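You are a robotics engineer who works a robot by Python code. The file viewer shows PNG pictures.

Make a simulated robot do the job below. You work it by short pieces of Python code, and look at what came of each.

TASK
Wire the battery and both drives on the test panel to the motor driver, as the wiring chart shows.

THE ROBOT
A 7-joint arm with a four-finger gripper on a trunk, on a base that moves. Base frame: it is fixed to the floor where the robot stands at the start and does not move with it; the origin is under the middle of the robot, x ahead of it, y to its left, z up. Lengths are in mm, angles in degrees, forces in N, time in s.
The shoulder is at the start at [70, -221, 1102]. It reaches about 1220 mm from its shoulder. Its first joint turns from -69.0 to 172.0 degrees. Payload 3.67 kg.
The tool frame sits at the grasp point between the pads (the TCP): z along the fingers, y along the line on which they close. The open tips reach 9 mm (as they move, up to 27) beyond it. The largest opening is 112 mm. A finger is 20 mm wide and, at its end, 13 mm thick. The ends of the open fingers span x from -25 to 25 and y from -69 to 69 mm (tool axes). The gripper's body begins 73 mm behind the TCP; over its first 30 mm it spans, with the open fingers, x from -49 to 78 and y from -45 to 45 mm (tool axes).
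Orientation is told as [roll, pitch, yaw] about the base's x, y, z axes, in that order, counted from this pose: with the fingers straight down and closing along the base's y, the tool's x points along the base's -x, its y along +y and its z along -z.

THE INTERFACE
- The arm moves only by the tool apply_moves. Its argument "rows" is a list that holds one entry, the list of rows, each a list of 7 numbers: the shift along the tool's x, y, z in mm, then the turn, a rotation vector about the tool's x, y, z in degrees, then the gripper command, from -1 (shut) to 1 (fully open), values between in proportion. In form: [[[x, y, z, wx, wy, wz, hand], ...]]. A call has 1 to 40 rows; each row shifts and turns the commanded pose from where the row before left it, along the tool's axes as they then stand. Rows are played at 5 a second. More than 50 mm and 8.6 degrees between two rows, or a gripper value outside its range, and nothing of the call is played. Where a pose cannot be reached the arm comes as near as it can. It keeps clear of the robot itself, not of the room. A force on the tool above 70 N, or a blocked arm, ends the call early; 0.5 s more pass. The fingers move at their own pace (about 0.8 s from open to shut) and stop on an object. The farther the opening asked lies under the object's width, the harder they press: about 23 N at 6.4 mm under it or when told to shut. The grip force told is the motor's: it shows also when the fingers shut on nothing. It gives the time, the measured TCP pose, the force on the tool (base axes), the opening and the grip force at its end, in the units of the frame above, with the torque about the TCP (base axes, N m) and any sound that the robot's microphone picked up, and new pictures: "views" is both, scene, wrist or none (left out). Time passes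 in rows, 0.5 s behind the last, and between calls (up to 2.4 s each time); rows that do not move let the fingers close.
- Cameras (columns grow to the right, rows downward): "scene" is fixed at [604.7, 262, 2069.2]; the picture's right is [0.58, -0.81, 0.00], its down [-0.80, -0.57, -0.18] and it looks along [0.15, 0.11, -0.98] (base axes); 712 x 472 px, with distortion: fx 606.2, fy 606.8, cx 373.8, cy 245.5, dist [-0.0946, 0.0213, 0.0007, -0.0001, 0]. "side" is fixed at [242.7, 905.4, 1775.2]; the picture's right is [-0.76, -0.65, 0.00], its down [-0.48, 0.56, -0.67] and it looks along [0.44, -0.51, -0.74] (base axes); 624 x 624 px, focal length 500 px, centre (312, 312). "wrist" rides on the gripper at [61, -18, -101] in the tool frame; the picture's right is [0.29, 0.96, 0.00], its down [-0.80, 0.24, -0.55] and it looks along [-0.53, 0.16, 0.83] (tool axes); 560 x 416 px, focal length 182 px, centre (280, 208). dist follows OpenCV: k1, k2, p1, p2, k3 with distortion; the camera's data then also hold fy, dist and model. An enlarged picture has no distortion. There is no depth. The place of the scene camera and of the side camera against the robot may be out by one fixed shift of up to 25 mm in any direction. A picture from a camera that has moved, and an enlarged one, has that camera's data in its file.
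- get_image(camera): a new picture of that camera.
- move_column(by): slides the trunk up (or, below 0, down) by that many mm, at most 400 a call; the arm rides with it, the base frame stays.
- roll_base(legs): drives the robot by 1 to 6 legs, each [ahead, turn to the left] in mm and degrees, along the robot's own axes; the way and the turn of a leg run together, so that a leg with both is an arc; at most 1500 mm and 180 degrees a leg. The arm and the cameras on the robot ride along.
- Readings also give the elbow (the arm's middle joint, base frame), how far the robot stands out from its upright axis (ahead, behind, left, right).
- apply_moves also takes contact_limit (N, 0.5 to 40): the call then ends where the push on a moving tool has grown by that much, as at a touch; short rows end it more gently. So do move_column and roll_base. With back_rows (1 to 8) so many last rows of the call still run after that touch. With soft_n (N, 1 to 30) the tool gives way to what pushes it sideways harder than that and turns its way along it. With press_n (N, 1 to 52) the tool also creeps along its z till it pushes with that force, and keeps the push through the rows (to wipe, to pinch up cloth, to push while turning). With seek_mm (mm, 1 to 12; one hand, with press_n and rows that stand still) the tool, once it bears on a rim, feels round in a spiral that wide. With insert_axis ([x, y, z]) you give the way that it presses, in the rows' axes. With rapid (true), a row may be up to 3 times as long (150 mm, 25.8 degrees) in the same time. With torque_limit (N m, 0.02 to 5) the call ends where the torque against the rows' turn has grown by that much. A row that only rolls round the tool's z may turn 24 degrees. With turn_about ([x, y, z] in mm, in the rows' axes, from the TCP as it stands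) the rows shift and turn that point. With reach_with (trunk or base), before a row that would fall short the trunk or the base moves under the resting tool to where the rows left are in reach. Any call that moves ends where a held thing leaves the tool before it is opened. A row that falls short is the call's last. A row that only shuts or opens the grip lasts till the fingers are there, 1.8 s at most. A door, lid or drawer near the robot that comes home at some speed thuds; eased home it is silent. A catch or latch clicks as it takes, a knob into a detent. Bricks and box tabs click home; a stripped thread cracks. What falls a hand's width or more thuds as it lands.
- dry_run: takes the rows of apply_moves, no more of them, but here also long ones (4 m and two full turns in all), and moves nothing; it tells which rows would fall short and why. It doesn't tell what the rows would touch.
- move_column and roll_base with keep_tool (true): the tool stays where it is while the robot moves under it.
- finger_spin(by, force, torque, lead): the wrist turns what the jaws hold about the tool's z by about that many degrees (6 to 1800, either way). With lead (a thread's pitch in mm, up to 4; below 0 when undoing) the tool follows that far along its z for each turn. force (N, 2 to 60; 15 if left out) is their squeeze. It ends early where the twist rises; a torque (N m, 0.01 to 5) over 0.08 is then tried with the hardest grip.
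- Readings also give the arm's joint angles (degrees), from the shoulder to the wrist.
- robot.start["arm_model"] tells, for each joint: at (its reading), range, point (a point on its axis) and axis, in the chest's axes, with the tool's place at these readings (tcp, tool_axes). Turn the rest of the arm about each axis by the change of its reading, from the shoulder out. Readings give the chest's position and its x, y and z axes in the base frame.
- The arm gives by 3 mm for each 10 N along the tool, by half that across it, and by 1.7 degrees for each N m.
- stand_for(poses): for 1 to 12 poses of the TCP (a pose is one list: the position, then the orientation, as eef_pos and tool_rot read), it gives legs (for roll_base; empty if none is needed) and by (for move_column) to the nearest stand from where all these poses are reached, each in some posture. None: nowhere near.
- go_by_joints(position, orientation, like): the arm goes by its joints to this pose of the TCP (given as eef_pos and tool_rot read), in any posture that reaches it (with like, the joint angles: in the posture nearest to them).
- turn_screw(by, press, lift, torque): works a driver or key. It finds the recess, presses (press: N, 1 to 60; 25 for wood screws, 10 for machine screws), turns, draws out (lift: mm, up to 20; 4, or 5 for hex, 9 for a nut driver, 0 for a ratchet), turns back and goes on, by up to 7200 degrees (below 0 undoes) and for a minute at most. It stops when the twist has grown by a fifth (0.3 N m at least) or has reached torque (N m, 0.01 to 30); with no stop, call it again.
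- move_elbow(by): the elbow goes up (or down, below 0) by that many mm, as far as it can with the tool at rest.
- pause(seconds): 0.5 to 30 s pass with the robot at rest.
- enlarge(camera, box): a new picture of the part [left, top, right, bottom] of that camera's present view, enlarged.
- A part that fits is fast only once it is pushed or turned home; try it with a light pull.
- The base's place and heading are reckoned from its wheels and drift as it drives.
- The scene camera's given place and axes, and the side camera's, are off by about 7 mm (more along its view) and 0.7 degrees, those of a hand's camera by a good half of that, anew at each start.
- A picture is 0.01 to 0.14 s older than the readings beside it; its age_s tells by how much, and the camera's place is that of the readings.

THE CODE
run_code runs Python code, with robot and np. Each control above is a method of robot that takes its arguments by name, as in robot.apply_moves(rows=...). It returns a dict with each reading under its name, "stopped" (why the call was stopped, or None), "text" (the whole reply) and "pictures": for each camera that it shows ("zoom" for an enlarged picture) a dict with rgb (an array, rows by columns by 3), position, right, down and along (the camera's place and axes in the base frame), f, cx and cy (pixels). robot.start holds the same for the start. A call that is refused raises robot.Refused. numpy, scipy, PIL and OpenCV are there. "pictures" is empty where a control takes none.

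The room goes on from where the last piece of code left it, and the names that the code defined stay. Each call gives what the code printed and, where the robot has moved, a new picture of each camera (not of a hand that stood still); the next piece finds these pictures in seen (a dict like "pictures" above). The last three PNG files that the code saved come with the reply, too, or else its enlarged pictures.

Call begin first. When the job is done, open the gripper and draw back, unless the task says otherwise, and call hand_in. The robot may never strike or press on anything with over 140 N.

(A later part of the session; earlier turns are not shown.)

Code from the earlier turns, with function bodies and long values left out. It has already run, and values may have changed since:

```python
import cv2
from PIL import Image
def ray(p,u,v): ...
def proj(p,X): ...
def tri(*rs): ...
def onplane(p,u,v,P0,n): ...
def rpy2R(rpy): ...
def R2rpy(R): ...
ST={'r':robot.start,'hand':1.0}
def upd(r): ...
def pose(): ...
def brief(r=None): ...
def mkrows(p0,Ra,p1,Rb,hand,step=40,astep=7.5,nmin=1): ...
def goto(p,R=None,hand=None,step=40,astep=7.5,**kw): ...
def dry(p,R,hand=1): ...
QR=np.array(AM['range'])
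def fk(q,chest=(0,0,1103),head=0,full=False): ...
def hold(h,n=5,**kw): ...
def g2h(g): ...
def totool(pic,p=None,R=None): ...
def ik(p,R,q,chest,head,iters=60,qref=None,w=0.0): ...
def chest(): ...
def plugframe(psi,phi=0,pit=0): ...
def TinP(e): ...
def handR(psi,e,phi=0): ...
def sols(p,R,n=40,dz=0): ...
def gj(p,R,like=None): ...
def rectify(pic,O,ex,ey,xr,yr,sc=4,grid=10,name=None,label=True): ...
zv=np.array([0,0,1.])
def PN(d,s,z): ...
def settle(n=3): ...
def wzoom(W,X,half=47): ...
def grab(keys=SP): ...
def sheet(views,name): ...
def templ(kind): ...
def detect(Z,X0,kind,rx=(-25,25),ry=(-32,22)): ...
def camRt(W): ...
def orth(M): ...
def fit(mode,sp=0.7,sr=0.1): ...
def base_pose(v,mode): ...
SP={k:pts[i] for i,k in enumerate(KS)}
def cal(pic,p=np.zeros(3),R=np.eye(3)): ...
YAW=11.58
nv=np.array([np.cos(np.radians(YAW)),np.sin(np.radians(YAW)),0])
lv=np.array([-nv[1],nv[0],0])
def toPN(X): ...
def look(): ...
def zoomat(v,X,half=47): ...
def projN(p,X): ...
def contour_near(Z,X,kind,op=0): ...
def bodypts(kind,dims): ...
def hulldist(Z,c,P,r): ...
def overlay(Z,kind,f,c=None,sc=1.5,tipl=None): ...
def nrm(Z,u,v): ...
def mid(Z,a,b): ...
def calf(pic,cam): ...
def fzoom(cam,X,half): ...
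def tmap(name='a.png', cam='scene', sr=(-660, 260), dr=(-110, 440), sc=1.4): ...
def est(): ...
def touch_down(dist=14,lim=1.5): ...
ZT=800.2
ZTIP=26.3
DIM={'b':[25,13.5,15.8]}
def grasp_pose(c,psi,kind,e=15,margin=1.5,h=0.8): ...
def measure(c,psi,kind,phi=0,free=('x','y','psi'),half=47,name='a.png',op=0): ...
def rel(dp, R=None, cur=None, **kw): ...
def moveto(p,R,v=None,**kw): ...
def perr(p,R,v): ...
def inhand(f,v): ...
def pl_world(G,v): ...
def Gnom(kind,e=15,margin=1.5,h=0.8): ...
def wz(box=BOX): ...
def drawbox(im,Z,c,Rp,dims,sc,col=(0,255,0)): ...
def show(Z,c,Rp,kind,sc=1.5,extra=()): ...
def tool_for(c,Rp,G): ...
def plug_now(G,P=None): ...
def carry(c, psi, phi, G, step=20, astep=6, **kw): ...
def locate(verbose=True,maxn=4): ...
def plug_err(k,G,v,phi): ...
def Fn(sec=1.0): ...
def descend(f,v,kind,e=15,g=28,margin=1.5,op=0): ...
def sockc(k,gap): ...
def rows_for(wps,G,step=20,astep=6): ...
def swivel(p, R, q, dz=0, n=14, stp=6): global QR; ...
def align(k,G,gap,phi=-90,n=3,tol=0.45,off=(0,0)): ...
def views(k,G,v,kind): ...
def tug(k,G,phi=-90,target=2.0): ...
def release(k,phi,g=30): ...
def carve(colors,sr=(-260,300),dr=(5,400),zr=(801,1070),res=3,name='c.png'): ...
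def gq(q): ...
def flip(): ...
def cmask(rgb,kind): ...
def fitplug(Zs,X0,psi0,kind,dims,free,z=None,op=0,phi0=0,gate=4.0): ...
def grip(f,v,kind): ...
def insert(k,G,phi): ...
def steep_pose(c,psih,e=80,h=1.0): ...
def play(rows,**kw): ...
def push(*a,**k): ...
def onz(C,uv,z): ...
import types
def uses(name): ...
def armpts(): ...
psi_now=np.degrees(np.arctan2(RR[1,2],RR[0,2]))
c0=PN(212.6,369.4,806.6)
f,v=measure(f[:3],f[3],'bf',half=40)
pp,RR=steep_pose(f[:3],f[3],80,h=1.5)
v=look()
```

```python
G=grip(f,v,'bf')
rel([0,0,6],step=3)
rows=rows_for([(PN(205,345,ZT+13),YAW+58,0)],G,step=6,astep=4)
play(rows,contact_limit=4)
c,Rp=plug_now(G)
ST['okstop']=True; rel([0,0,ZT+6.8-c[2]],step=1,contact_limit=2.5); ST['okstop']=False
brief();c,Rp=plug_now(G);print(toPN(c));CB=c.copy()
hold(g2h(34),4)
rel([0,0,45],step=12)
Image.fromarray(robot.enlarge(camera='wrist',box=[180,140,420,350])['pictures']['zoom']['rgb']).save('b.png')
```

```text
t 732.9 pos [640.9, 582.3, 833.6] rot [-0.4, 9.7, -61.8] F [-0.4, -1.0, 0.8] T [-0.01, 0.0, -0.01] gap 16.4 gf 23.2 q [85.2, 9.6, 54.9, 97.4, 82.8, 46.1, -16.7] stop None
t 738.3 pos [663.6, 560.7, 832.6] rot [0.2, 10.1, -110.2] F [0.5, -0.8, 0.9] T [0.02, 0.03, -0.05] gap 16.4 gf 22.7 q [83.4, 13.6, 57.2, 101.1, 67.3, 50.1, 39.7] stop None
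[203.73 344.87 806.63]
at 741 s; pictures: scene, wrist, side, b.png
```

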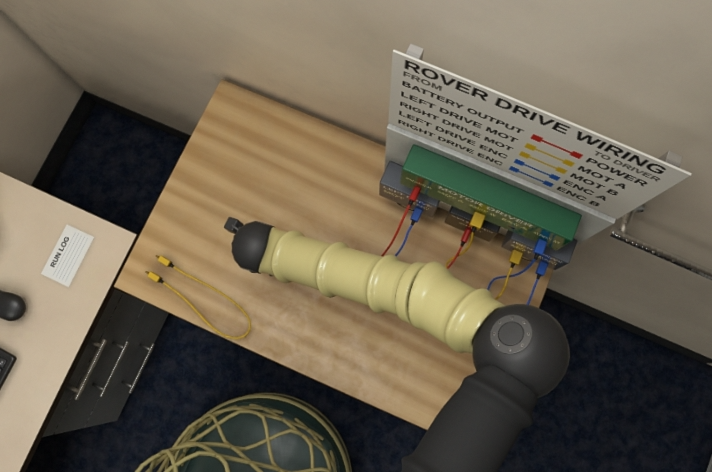

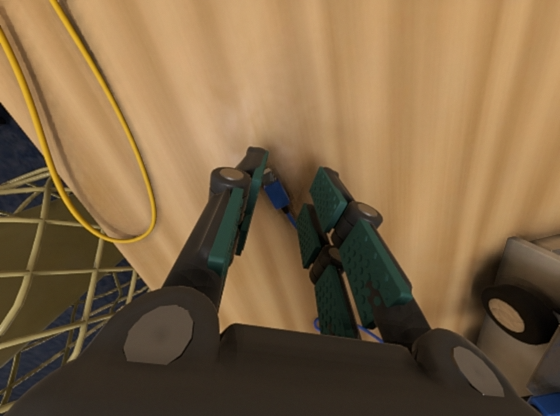

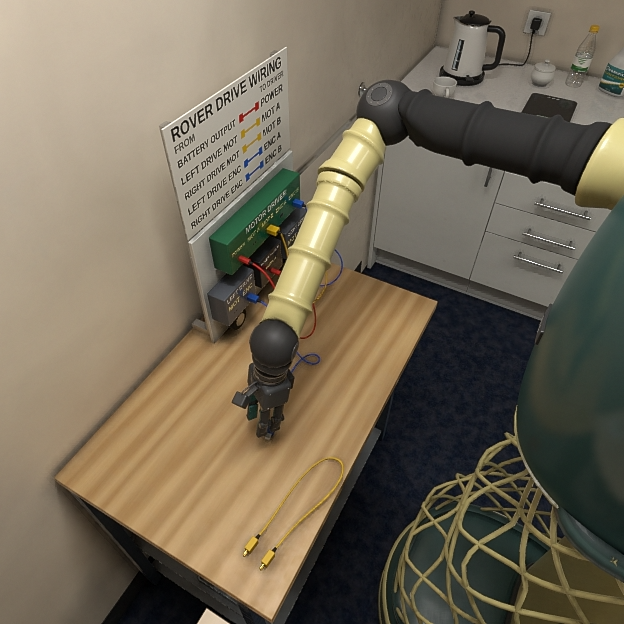

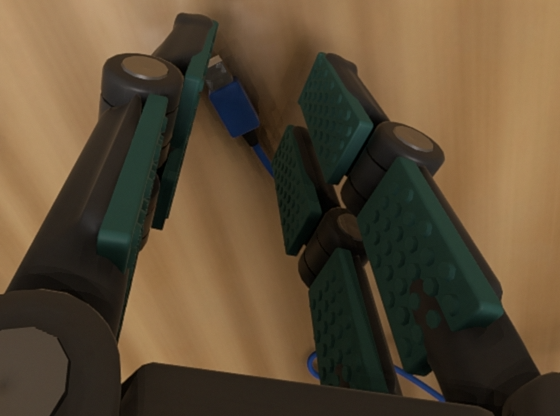

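```python
v=look()
X=onz(v['Wc'],(276,194),ZT+7);print(toPN(X));X[2]=806.6
pp,RR=steep_pose(X,YAW+98,80,h=35)
goto(pp,RR,step=10,astep=6,contact_limit=5)
f,v=measure(X,YAW+100,'bf',half=40)
print(toPN(f[:3]),f[3]-YAW)
Z=fzoom('side',PN(170,220,850),110);Image.fromarray(Z['rgb']).save('b.png')
```

```text
[205.05 343.03 807.2 ]
plug [660.91 547.16 806.6  112.81   0.     0.  ] err 0.15
[202.97 341.42 806.6 ] 101.23165445454642
at 744 s; pictures: scene, wrist, side, a.png, b.png
```

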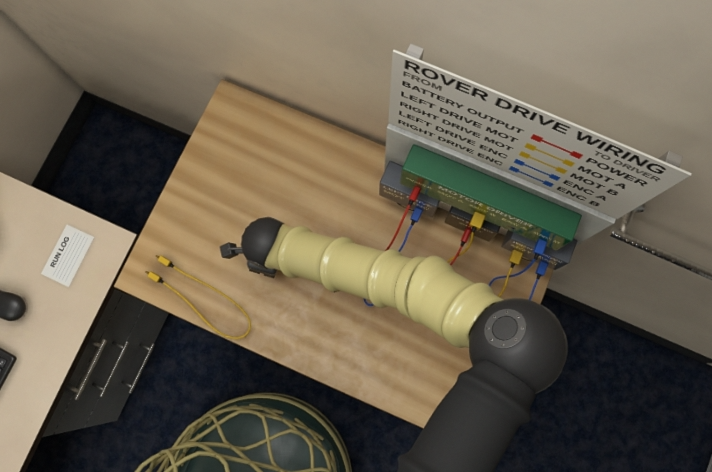

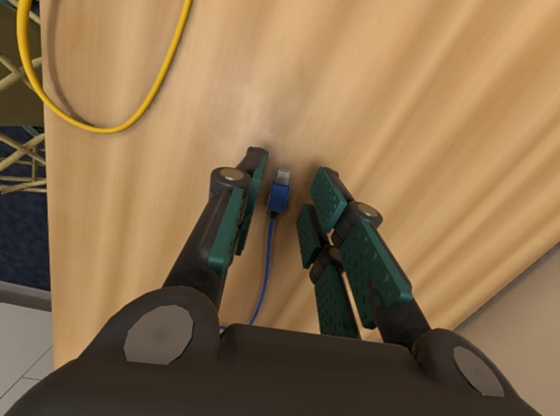

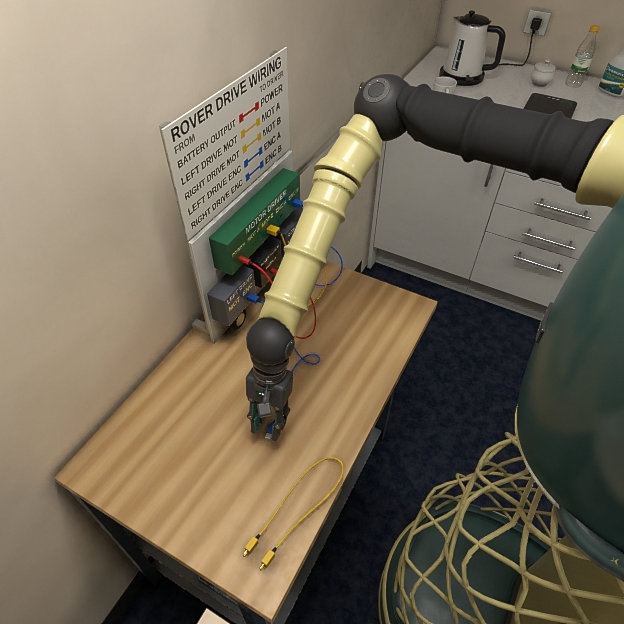

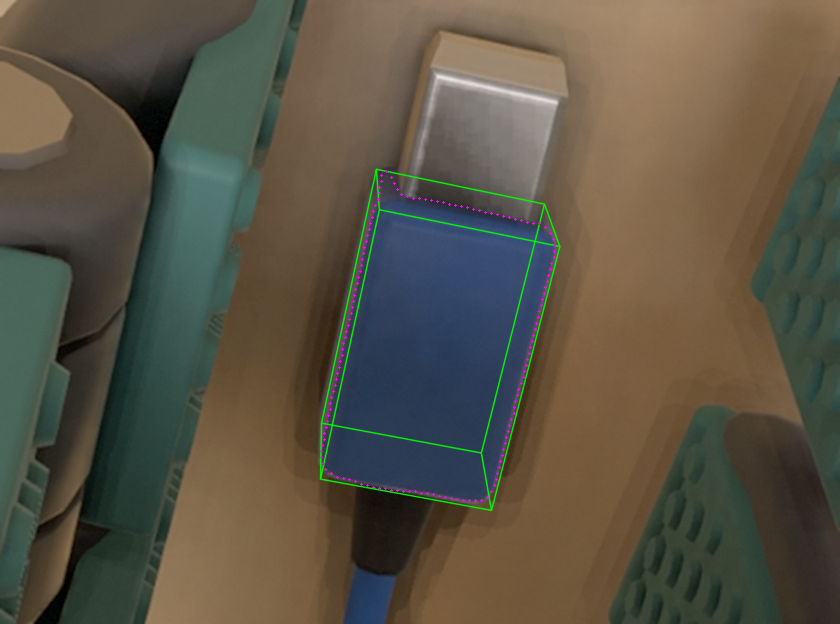

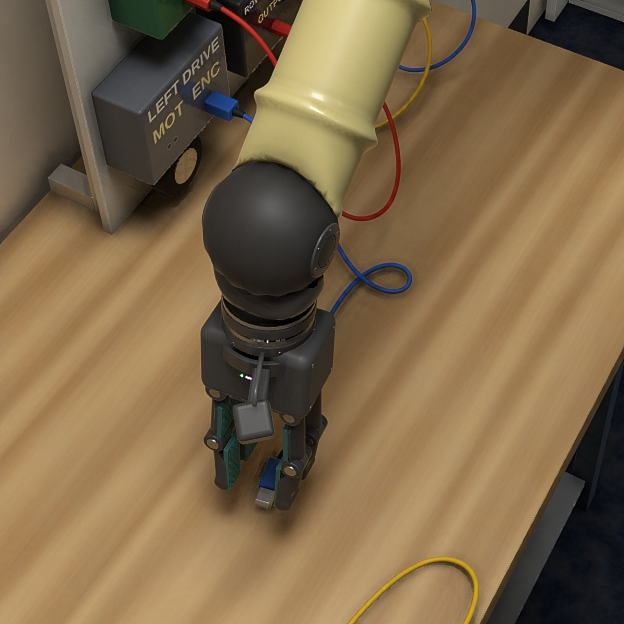

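```python
def steep_grab(f,v,kind,e=80):
    pp,RR=steep_pose(f[:3],f[3],e,h=9)
    moveto(pp,RR,v,step=8,astep=3,contact_limit=4)
    f,v=measure(f[:3],f[3],kind,half=40)
    pp,RR=steep_pose(f[:3],f[3],e,h=1.5)
    moveto(pp,RR,v,step=2,contact_limit=3)
    v=look();print(perr(pp,RR,v))
    return grip(f,v,kind)
def setdown(G,kind,g=34,up=45):
    c,Rp=plug_now(G)
    ST['okstop']=True; rel([0,0,ZT+DIM[kind][2]/2+0.4-c[2]],step=1,contact_limit=2.5); ST['okstop']=False
    c,Rp=plug_now(G);print('set at',toPN(c))
    hold(g2h(g),4);rel([0,0,up],step=12);return c
G=steep_grab(f,v,'bf')
rel([0,0,8],step=3)
rows=rows_for([(PN(225,275,ZT+13),YAW+65,0)],G,step=6,astep=4)
play(rows,contact_limit=4)
Z=fzoom('side',PN(170,220,850),110);Image.fromarray(Z['rgb']).save('b.png')
```

```text
plug [660.54 547.27 806.6  112.68   0.     0.  ] err 0.16
(array([ 0.52,  0.02, -0.06]), array([-0.24,  0.08, -0.18]))
t 749.2 pos [656.2, 556.2, 832.6] rot [0.2, 10.2, -67.0] F [0.9, -0.5, -0.2] T [0.01, 0.03, -0.01] gap 15.9 gf 22.7 q [85.9, 12.5, 53.8, 98.9, 80.7, 44.3, -11.7] stop None
at 753 s; pictures: scene, wrist, side, a.png, b.png
```

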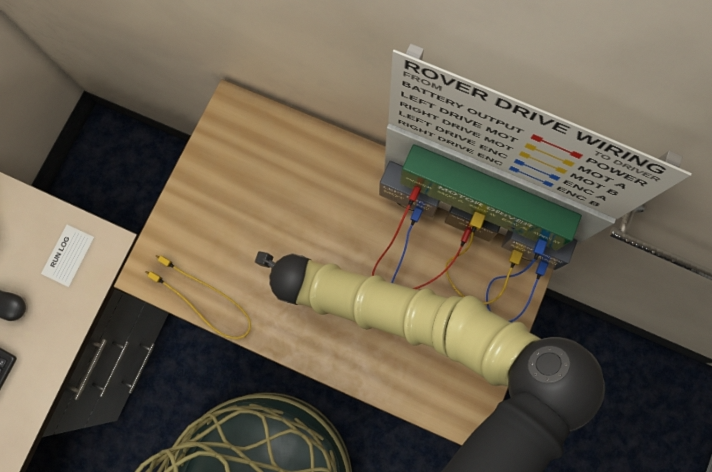

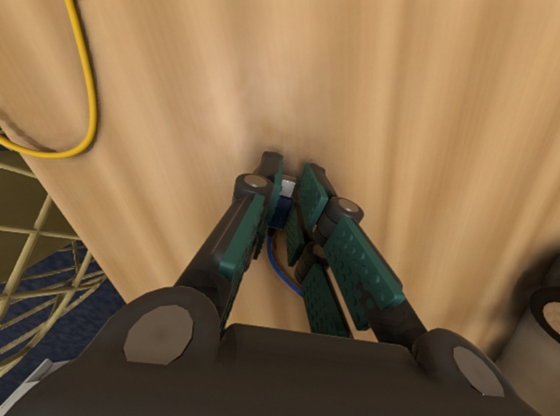

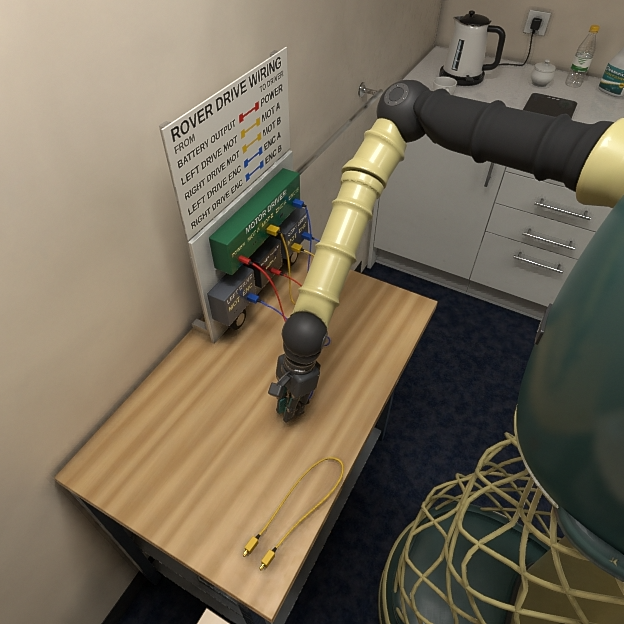

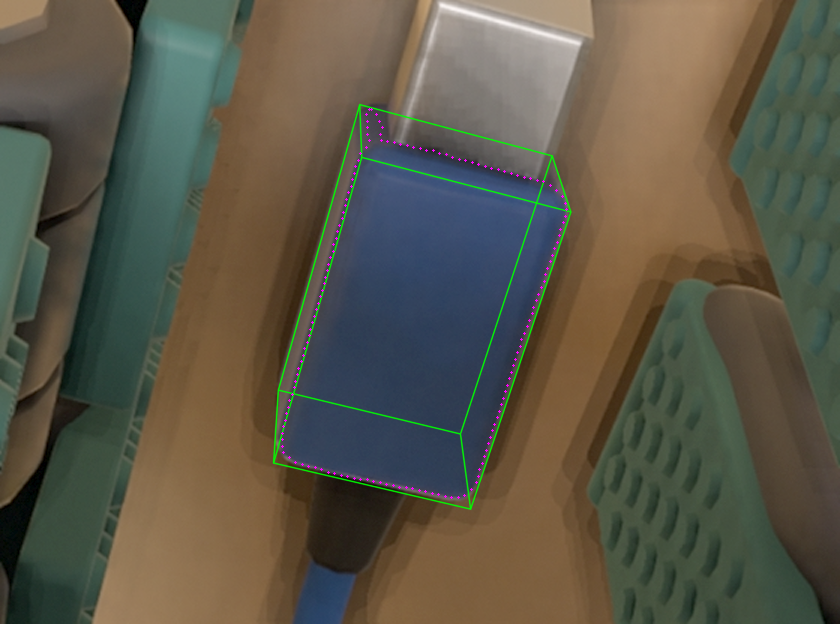

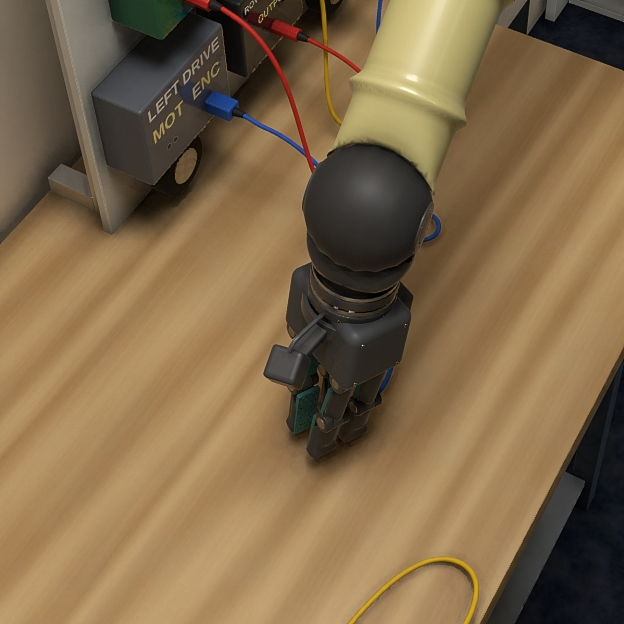

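```python
c,Rp=plug_now(G)
ST['okstop']=True; rel([0,0,ZT+6.8-c[2]],step=1,contact_limit=2.5); ST['okstop']=False
c,Rp=plug_now(G);print('set at',toPN(c));brief()
hold(g2h(19.5),4);brief()
c[2]=806.6;psi=np.degrees(np.arctan2(Rp[1,0],Rp[0,0]));CB=c.copy();PSIB=psi
def corner_pose(c,psi,e,a,h):
    R_=handR(psi,e,0);low=ZTIP*R_[:,2]-25*R_[:,0];ax=plugframe(psi)[:,0]
    p_=np.array(c,float)+ax*a;p_[2]=ZT+h
    return p_-low,R_
pa,Ra=pose();rows=[]
for e_,a_ in [(74,-8),(68,-5),(62,-2),(56,0),(50,1),(45,1)]:
    pb,Rb=corner_pose(c,psi,e_,a_,3.0);rows+=mkrows(pa,Ra,pb,Rb,ST['hand'],5,3);pa,Ra=pb,Rb
t=robot.dry_run(rows=[rows])['text'];print(t[:200])
play(rows,contact_limit=4);armpts();brief()
Image.fromarray(robot.enlarge(camera='wrist',box=[200,150,380,300])['pictures']['zoom']['rgb']).save('a.png')
Z=fzoom('side',PN(220,220,830),90);Image.fromarray(Z['rgb']).save('b.png')
```

```text
set at [225.62 274.19 807.92]
t 755.0 pos [655.0, 486.8, 833.3] rot [0.0, 10.1, -103.3] F [0.4, 0.1, -0.4] T [-0.02, 0.01, -0.01] gap 15.9 gf 23.2 q [84.4, 20.9, 54.7, 107.7, 64.7, 48.3, 32.6] stop None
t 756.6 pos [655.3, 486.5, 833.1] rot [0.1, 10.0, -103.7] F [0.6, -0.3, 0.3] T [-0.02, -0.02, 0.0] gap 19.2 gf 0.2 q [84.4, 21.0, 54.8, 107.7, 64.7, 48.3, 32.9] stop None
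every row is in reach
elbow [ 356. -291. 1212.] wrist [293. 134. 996.] tcp [228. 275. 838.]
t 760.1 pos [651.7, 477.8, 838.4] rot [0.2, 44.6, -103.0] F [0.2, 0.0, -0.2] T [-0.02, 0.0, 0.0] gap 19.2 gf 0.6 q [66.9, 39.2, 67.3, 113.8, 23.1, 26.7, 44.3] stop None
at 760 s; pictures: scene, wrist, side, a.png, b.png
```

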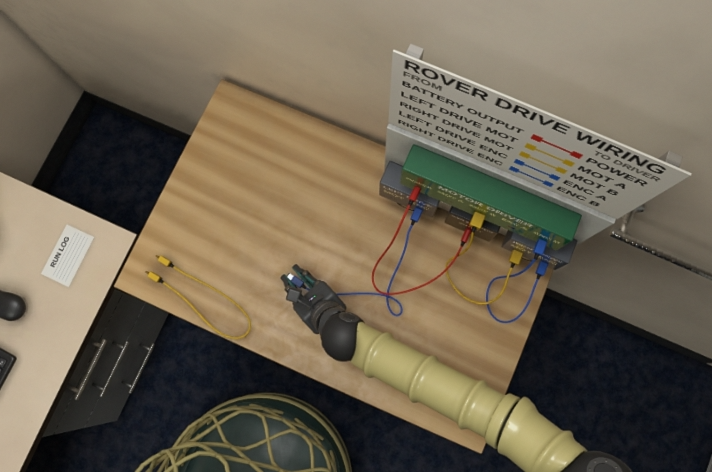

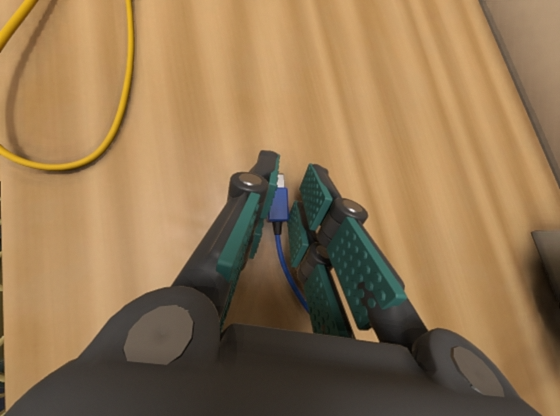

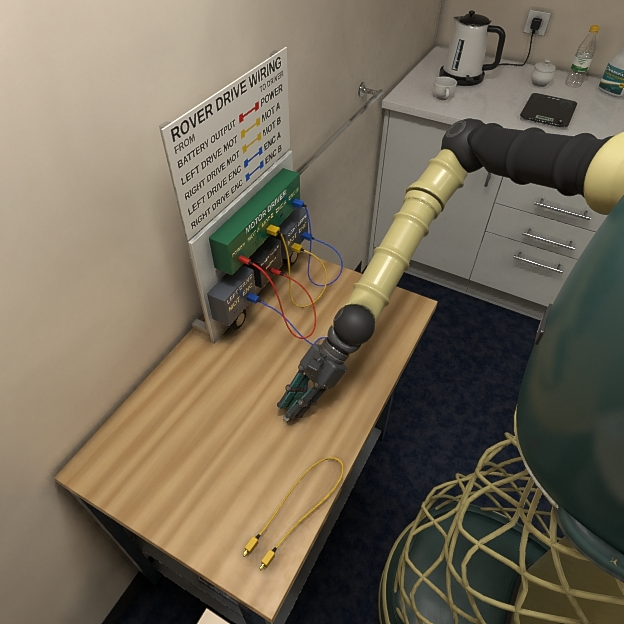

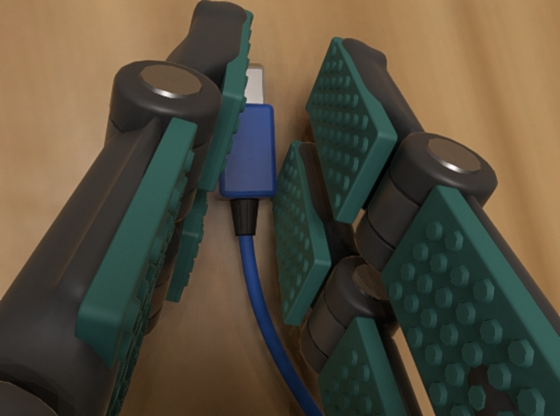

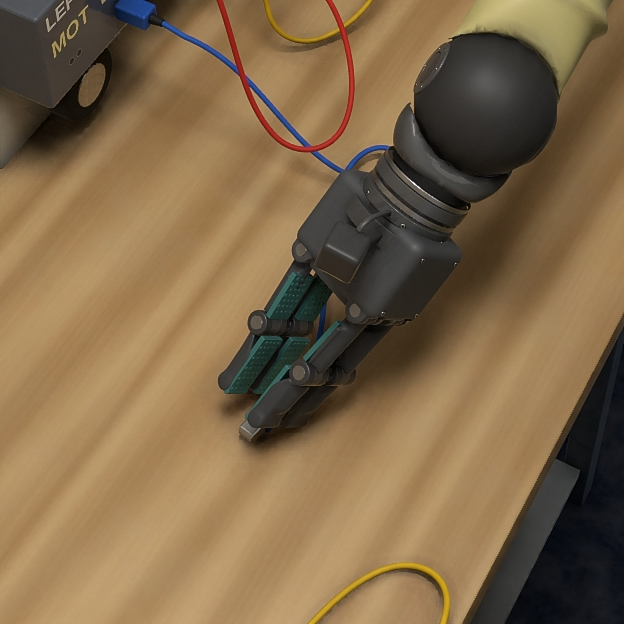

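```python
f,v=measure(CB,PSIB+8,'bf',half=40)
print(toPN(f[:3]),f[3]-YAW,PSIB-YAW)
print(inhand(f,v)[0])
low=v['P'][0]+ZTIP*v['P'][1][:,2]-25*v['P'][1][:,0];print('low',toPN(low),(low-f[:3])@plugframe(PSIB)[:,0])
```

```text
plug [653.78 480.61 806.6   71.     0.     0.  ] err 0.49
[223.3  277.65 806.6 ] 59.42020893533615 65.12000000000002
[-19.52   2.16  24.24]
low [226.29 276.33 801.28] -2.4624431859483327
at 761 s; pictures: scene, wrist, side, a.png
```

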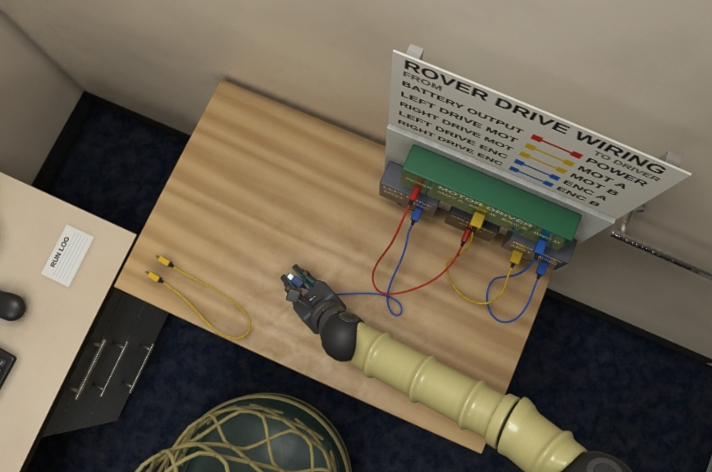

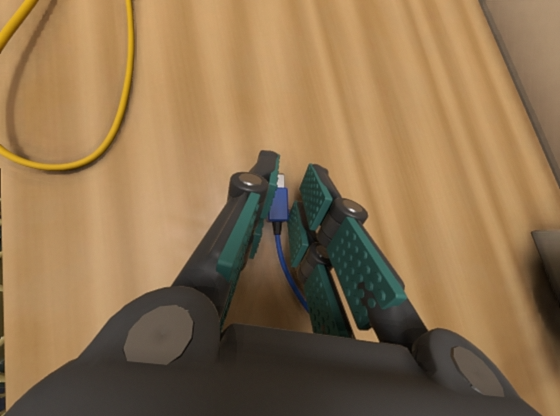

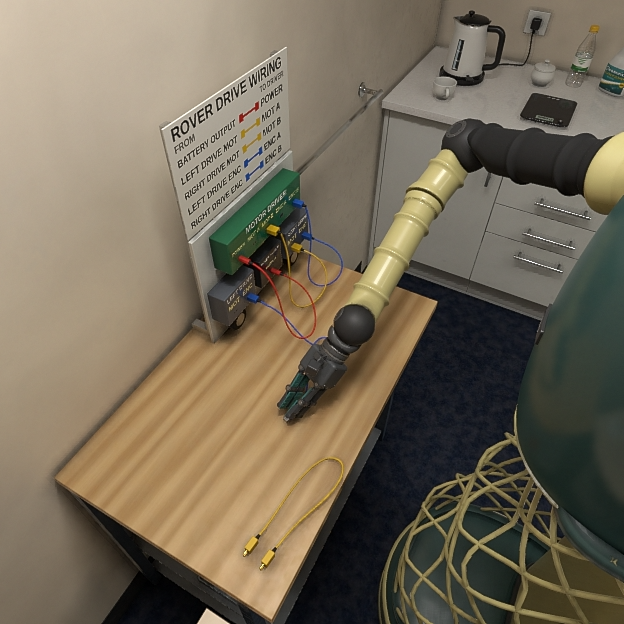

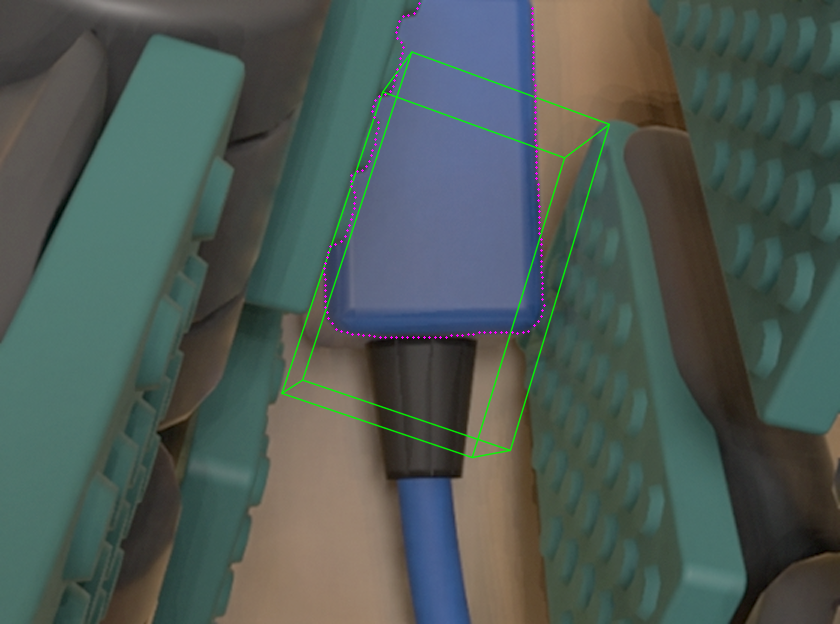

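```python
Z=zoomat(v,CB,40)
A=onz(Z,(343/1.5,312/1.5),ZT+12.8);B=onz(Z,(528/1.5,310/1.5),ZT+12.8);C=onz(Z,(521/1.5,5/1.5),ZT+12.8)
print(np.linalg.norm(A-B));ax=(C-B)/np.linalg.norm(C-B);psi=np.degrees(np.arctan2(ax[1],ax[0]))
c=(A+B)/2+ax*12;c[2]=806.6;print(toPN(c),psi-YAW)
Z=zoomat(v,c,40);Image.fromarray(show(Z,c,plugframe(psi),'bf')).save('a.png')
print((low-c)@ax,(low-c)@plugframe(psi)[:,1])
```

```text
13.347645226690345
[  8.74  -9.05 806.6 ] 78.04693566383371
-9.433568544320835 0.8356918595397999
at 761 s; pictures: a.png
```

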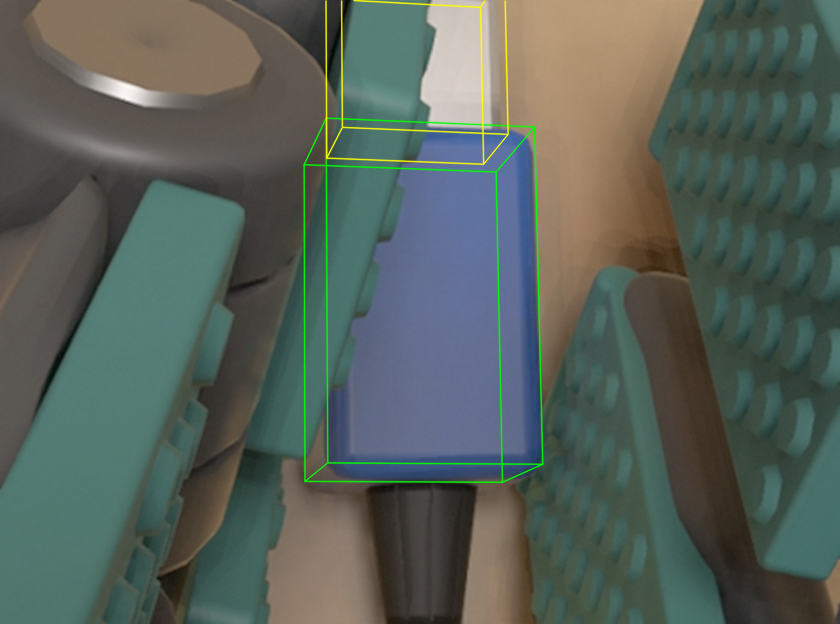

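```python
def gl(co):
    import dis
    s_={i.argval for i in dis.get_instructions(co) if i.opname=='LOAD_GLOBAL'}
    for k in co.co_consts:
        if isinstance(k,types.CodeType): s_|=gl(k)
    return s_
USEG={}
for k_,fn_ in list(globals().items()):
    if isinstance(fn_,types.FunctionType) and fn_.__module__==pose.__module__:
        for n_ in gl(fn_.__code__):
            if n_ in globals() and not callable(globals()[n_]) and not isinstance(globals()[n_],types.ModuleType): USEG.setdefault(n_,[]).append(k_)
for n_ in sorted(USEG): print(n_,USEG[n_])
print(SP)
```

```text
AM ['fk']
AX ['fk']
C ['PN', 'toPN', 'carve']
D0 ['fzoom', 'fn']
DCAM ['base_pose']
DFK ['base_pose']
DIM ['grasp_pose', 'measure', 'Gnom', 'show', 'plug_err', '_grip', 'setdown']
FIX ['calf']
FS ['cal']
KIND ['locate', 'plug_err', 'align', 'insert']
KS ['fit']
OBS ['fit']
PT ['fk']
QR ['ik', 'sols']
QR0 ['swivel']
R0 ['rpy2R', 'R2rpy']
RC ['cal']
RFK ['base_pose']
Rc0 ['fit', '_bp']
Rw ['res']
S0 ['fzoom', 'fn']
SC ['templ', 'detect']
SG ['bodypts', 'overlay', 'drawbox']
SP ['grab', 'sheet', 'fit', 'sockc', 'locate', 'plug_err', 'views']
ST ['upd', 'pose', 'brief', 'play', 'goto', 'chest', 'grab', 'look', 'touch_down', 'rel', 'carry', 'plug_err', 'push', 'descend', 'rows_for', 'flip', '_play', 'armpts', 'setdown']
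TC ['cal', 'locate']
TIPD ['show', 'plug_err', 'align', 'insert']
TP ['detect']
USED ['locate', 'release']
VIEWS ['grab', 'fit']
YAW ['plug_err', 'align', 'release']
ZT ['tmap', 'grasp_pose', 'Gnom', 'steep_pose', 'setdown', 'corner_pose']
ZTIP ['grasp_pose', 'steep_pose', 'corner_pose']
cam ['res']
corr ['res']
lv ['PN', 'sheet', 'detect', 'toPN', 'tmap', 'plug_err', 'align', 'Fn', 'carve', '_push']
nv ['PN', 'toPN', 'tmap', 'sockc', 'plug_err', 'Fn', 'tug', 'release', 'carve', '_push']
q0 ['fk']
rng ['sols']
robot ['play', 'dry', 'gj', 'settle', 'wzoom', 'grab', 'look', 'fzoom', 'wz', 'Fn', '_play', 'fn']
tc0 ['fit', '_bp']
tw ['res']
zv ['PN', 'sheet', 'detect', 'plug_err', 'align', 'Fn', 'carve', '_push']
{'POWER': array([ 904.17,  370.9 , 1045.  ]), 'MOTA': array([ 916.2 ,  312.19, 1044.93]), 'MOTB': array([ 928.26,  253.43, 1044.86]), 'ENCA': array([ 940.35,  194.66, 1044.76]), 'ENCB': array([ 952.39,  135.92, 1044.66]), 'LM': array([895.6 , 413.24, 910.18]), 'LE': array([906.79, 358.37, 910.1 ]), 'BAT': array([928.23, 253.61, 909.93]), 'RM': array([949.66, 148.9 , 909.83]), 'RE': array([960.93,  94.13, 909.76])}
at 761 s; pictures: none, as the robot has not moved
```

```python
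C1=np.array([645.97,573.32,0])+nv*212.35-lv*370.05;C2=np.array([660.91,547.16,0])+nv*202.97-lv*341.42
print(C1,C2);C=(C1+C2)/2
for k_ in SP: print(k_,toPN(SP[k_]))
import copy
KEEP={n_:copy.deepcopy(globals()[n_]) for n_ in ['C','R0','q0','nv','lv','zv','YAW','ZT','ZTIP','AX','PT','RC','TC','DCAM','DFK','RFK','FS','QR','SG','SC']}
def guard():
    for n_,x_ in KEEP.items():
        if not np.array_equal(np.array(globals()[n_]),np.array(x_)): raise RuntimeError('global overwritten: '+n_)
_play_inner=play
def play(rows,**kw):
    guard();return _play_inner(rows,**kw)
print(toPN(c),psi-YAW)
```

```text
[928.28 253.43   0.  ] [928.28 253.43   0.  ]
POWER [   0.04  119.92 1045.  ]
MOTA [   0.04   59.99 1044.93]
MOTB [   0.02    0.   1044.86]
ENCA [  -0.02  -59.99 1044.76]
ENCB [  -0.03 -119.96 1044.66]
LM [ -0.06 163.11 910.18]
LE [ -0.01 107.12 910.1 ]
BAT [  0.01   0.19 909.93]
RM [   0.04 -106.7   909.83]
RE [  -0.01 -162.61  909.76]
[223.53 285.38 806.6 ] 78.04693566383371
at 761 s; pictures: none, as the robot has not moved
```

```python
CB=c.copy();PSIB=psi
v=look()
pb,Rb=corner_pose(CB,YAW+72,40,3,1.5)
moveto(pb,Rb,v,step=3,astep=2,contact_limit=3)
v=look();Z=zoomat(v,CB,40);Image.fromarray(show(Z,CB,plugframe(PSIB),'bf')).save('a.png');brief()
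```

```text
t 763.4 pos [652.0, 487.6, 837.5] rot [-0.1, 50.0, -96.7] F [-0.1, -0.1, -0.3] T [0.0, 0.02, 0.0] gap 19.2 gf 0.6 q [67.7, 38.9, 65.6, 111.1, 22.2, 16.5, 41.2] stop None
at 763 s; pictures: scene, wrist, side, a.png
```

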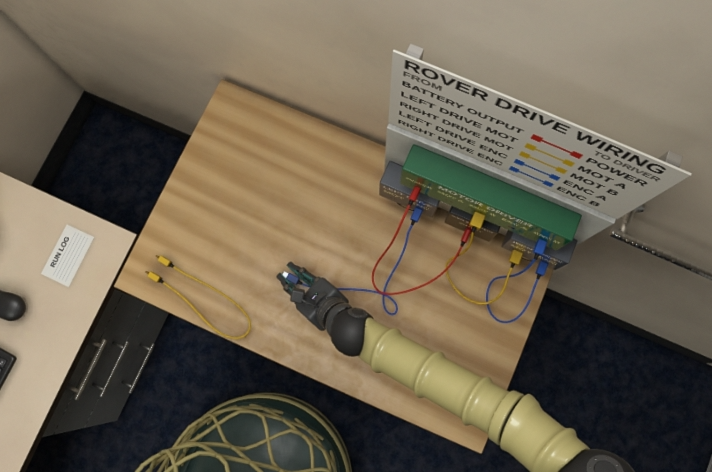

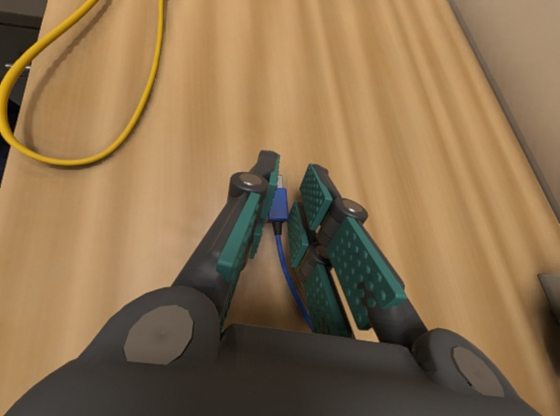

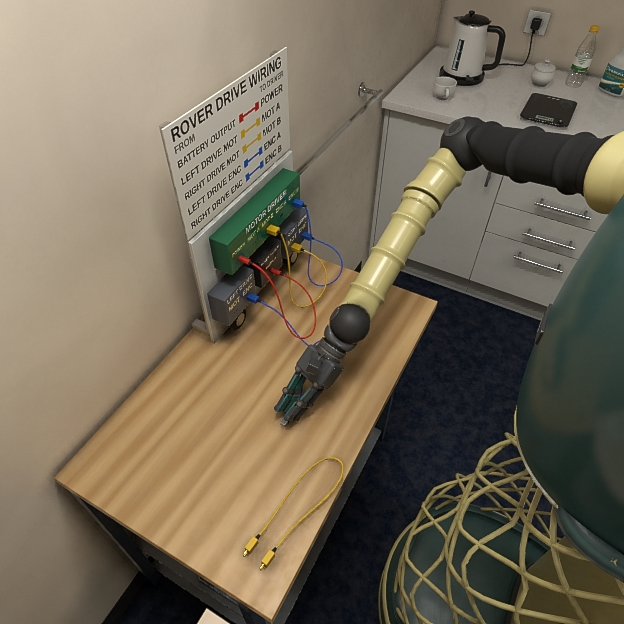

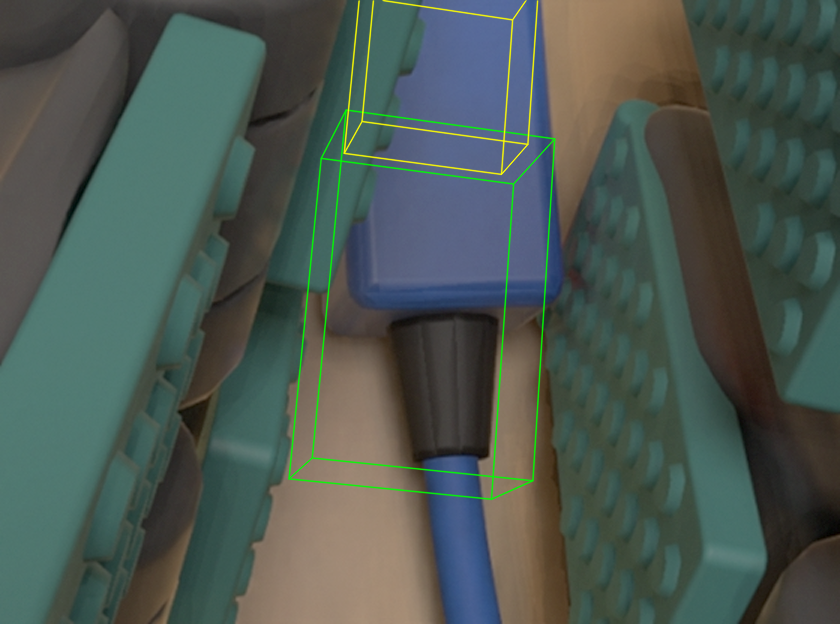

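```python
Za=fzoom('scene',PN(170,150,850),100);Zb=fzoom('side',PN(170,150,850),90)
Image.fromarray(Za['rgb']).save('a.png');Image.fromarray(Zb['rgb']).save('b.png')
def redmask(im):
    im=im.astype(float);return (im[...,0]>1.9*im[...,1])&(im[...,0]>1.9*im[...,2])&(im[...,0]>90)
def carve2(maskf,Zs,dr,sr,zr,st=4):
    g_=np.array(np.meshgrid(np.arange(*dr,st),np.arange(*sr,st),np.arange(*zr,st),indexing='ij')).reshape(3,-1).T
    X_=C-np.outer(g_[:,0],nv)+np.outer(g_[:,1],lv)+np.outer(g_[:,2],zv);ok=np.ones(len(g_),bool)
    for Z_ in Zs:
        m=cv2.dilate(maskf(Z_['rgb']).astype(np.uint8),np.ones((5,5),np.uint8))
        Y=X_-np.array(Z_['position']);w=Y@np.array(Z_['along']);u_=(Y@np.array(Z_['right'])/w*Z_['f']+Z_['cx']).round().astype(int);v_=(Y@np.array(Z_['down'])/w*Z_['f']+Z_['cy']).round().astype(int)
        ins=(u_>=0)&(v_>=0)&(u_<m.shape[1])&(v_<m.shape[0]);o=np.zeros(len(g_),bool);o[ins]=m[v_[ins],u_[ins]]>0;ok&=o
    return g_[ok]
RP=carve2(redmask,[Za,Zb],(20,260),(-30,200),(800,1070))
for z_ in range(800,1060,15):
    m_=RP[(RP[:,2]>=z_)&(RP[:,2]<z_+15)]
    if len(m_): print(z_,[ (m_[k_].mean(0).round().tolist()) for k_ in [m_[:,1]>=100,m_[:,1]<100] if k_.any()])
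```

```text
800 [[149.0, 67.0, 806.0]]
815 [[156.0, 73.0, 822.0]]
830 [[162.0, 79.0, 838.0]]
845 [[166.0, 83.0, 852.0]]
860 [[174.0, 115.0, 870.0], [170.0, 85.0, 866.0]]
875 [[168.0, 125.0, 881.0], [168.0, 80.0, 883.0]]
890 [[158.0, 125.0, 898.0], [134.0, 48.0, 900.0]]
905 [[152.0, 125.0, 912.0], [111.0, 33.0, 911.0]]
920 [[148.0, 123.0, 926.0], [113.0, 46.0, 922.0]]
935 [[148.0, 122.0, 942.0], [180.0, 94.0, 936.0]]
950 [[141.0, 124.0, 957.0]]
965 [[132.0, 124.0, 972.0]]
980 [[131.0, 124.0, 986.0]]
995 [[115.0, 124.0, 1002.0]]
1010 [[101.0, 125.0, 1018.0]]
1025 [[100.0, 125.0, 1032.0]]
1040 [[130.0, 127.0, 1048.0]]
1055 [[126.0, 127.0, 1056.0]]
at 763 s; pictures: a.png, b.png
```

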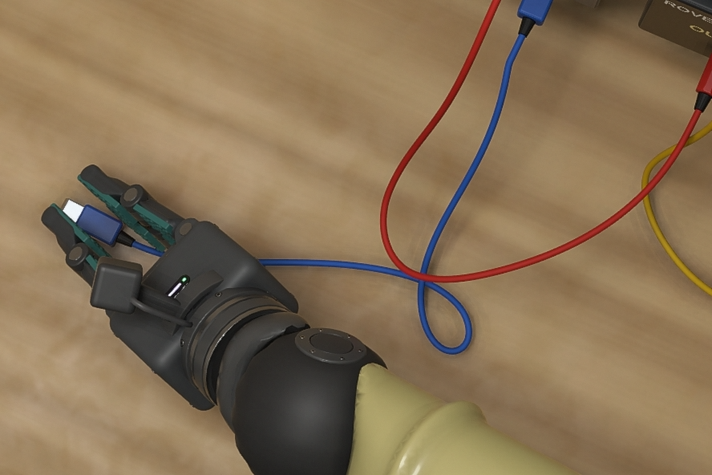

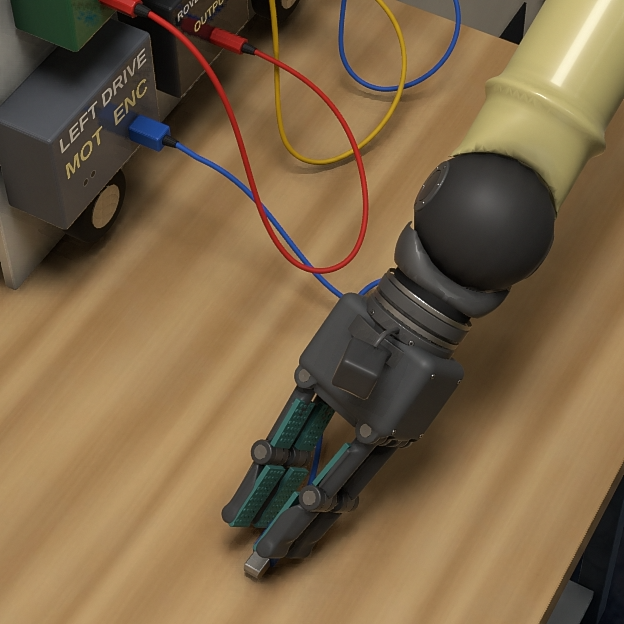

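```python
Za=fzoom('scene',PN(205,105,810),32);Image.fromarray(Za['rgb']).save('a.png')
```

```text
at 763 s; pictures: a.png
```

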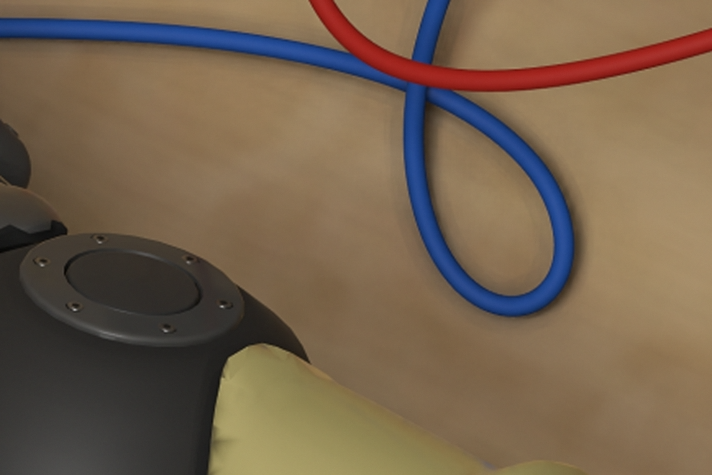

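```python
hold(g2h(44),4)
rel([0,0,30],step=8,contact_limit=4)
pp,RR=steep_pose(PN(228,300,806.6),YAW+105,80,h=50)
goto(pp,RR,step=10,astep=5,contact_limit=5);armpts();brief();print(QR)
```

```text
elbow [ 287.  208. 1571.] wrist [ 222.  272. 1099.] tcp [231. 312. 881.]
t 768.9 pos [639.4, 512.4, 880.0] rot [0.5, 10.4, -63.1] F [0.6, 0.4, 0.2] T [-0.01, -0.01, 0.0] gap 44.6 gf 0.1 q [115.7, -21.2, 14.1, 108.0, 59.1, -7.5, 40.4] stop None
[[ -66.  170.]
 [ -23.  147.]
 [-147.  147.]
 [   2.  144.]
 [-164.  164.]
 [-115.  115.]
 [-172.  172.]]
at 769 s; pictures: scene, wrist, side
```

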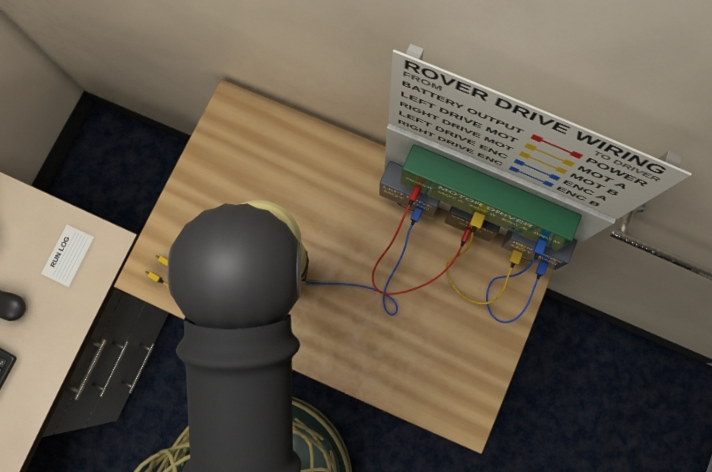

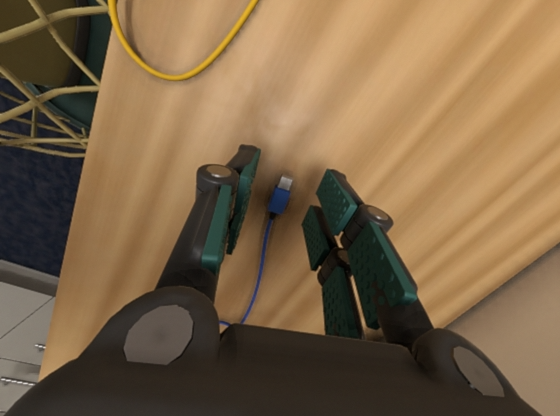

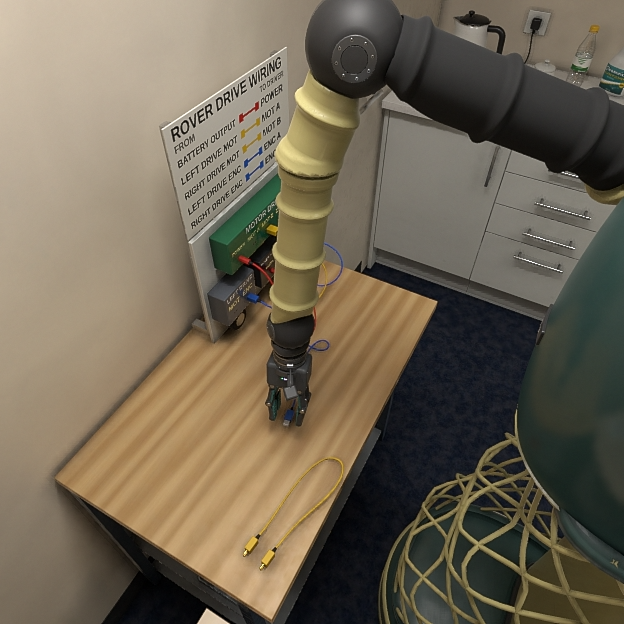

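```python
v=look()
X=onz(v['Wc'],(279,201),ZT+7);print(toPN(X));X[2]=806.6
f,v=measure(X,YAW+105,'bf',half=40)
print(toPN(f[:3]),f[3]-YAW)
pa,Ra=pose()
pb,Rb=steep_pose(f[:3],f[3],90,h=110)
rows=mkrows(pa,Ra,pb,Rb,ST['hand'],20,6)+[[0,0,0,0,0,-12,ST['hand']]]*30
print(robot.dry_run(rows=[rows])['text'][:600])
```

```text
[220.06 292.98 807.2 ]
plug [652.49 497.94 806.6  113.17   0.     0.  ] err 0.17
[221.09 294.89 806.6 ] 101.58694699136439
would fall short: row 33 (row 33: joint 7 at its end (1 is at the shoulder); short by 0.0 mm and 14.0 degrees; another posture of the arm reaches the last pose; with reach_with the robot looks for a place from which the rows are in reach)
at 770 s; pictures: scene, wrist, side, a.png
```

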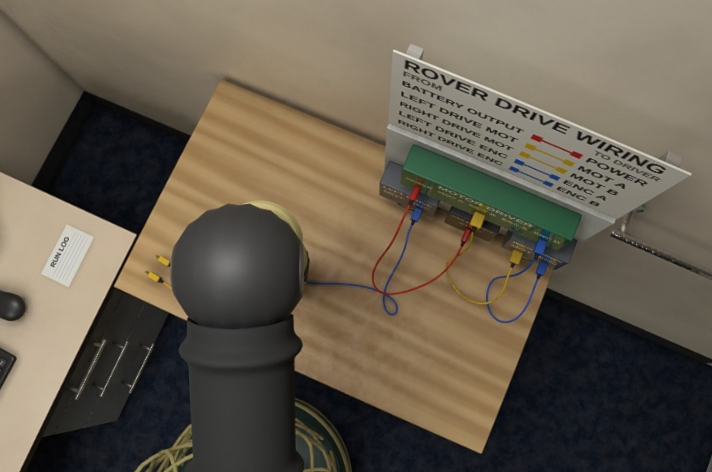

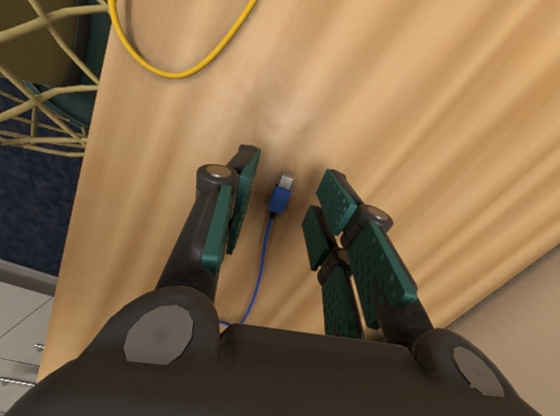

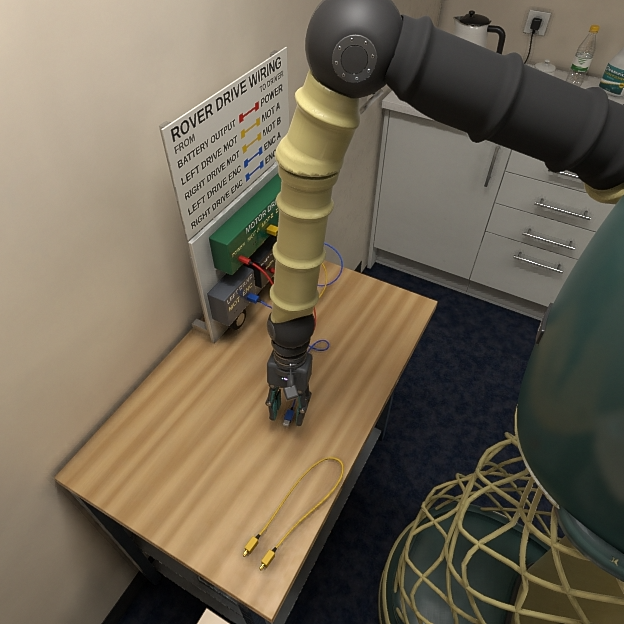

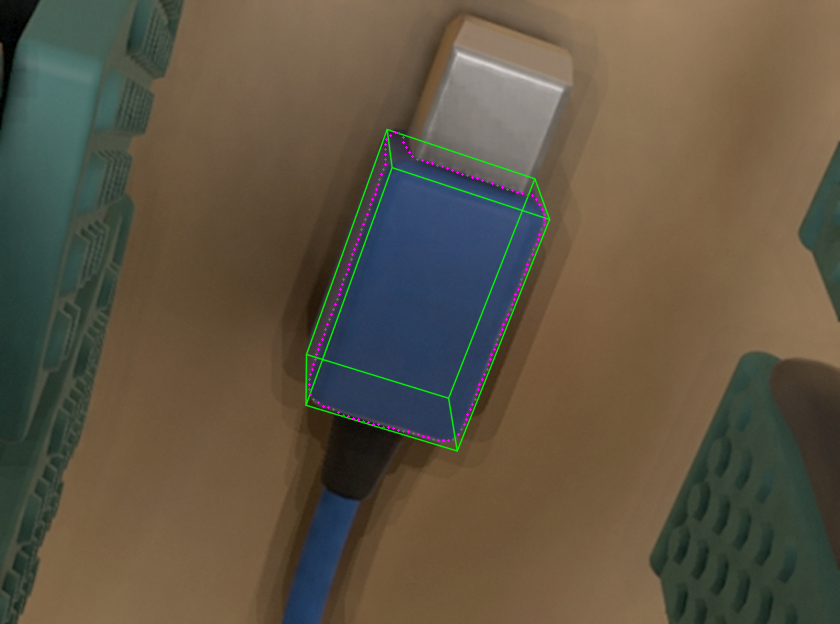

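```python
pb,Rb=steep_pose(f[:3],f[3],90,h=18)
moveto(pb,Rb,v,step=8,astep=3,hand=g2h(36),contact_limit=4);brief()
f2,v=measure(f[:3],f[3],'bf',half=40,free=('x','y','psi','phi'))
print(f2)
```

```text
t 771.9 pos [646.6, 511.1, 846.0] rot [-0.2, 0.0, -66.9] F [-0.5, -0.1, 0.3] T [0.03, 0.02, 0.02] gap 36.3 gf 0.0 q [111.6, -22.9, 15.5, 103.4, -43.4, -9.2, 147.8] stop None
plug [652.78 497.29 806.6  113.6   -5.74   0.  ] err 0.07
[652.78 497.29 806.6  113.6   -5.74   0.    25.    15.5   12.8 ]
at 772 s; pictures: scene, wrist, side, a.png
```

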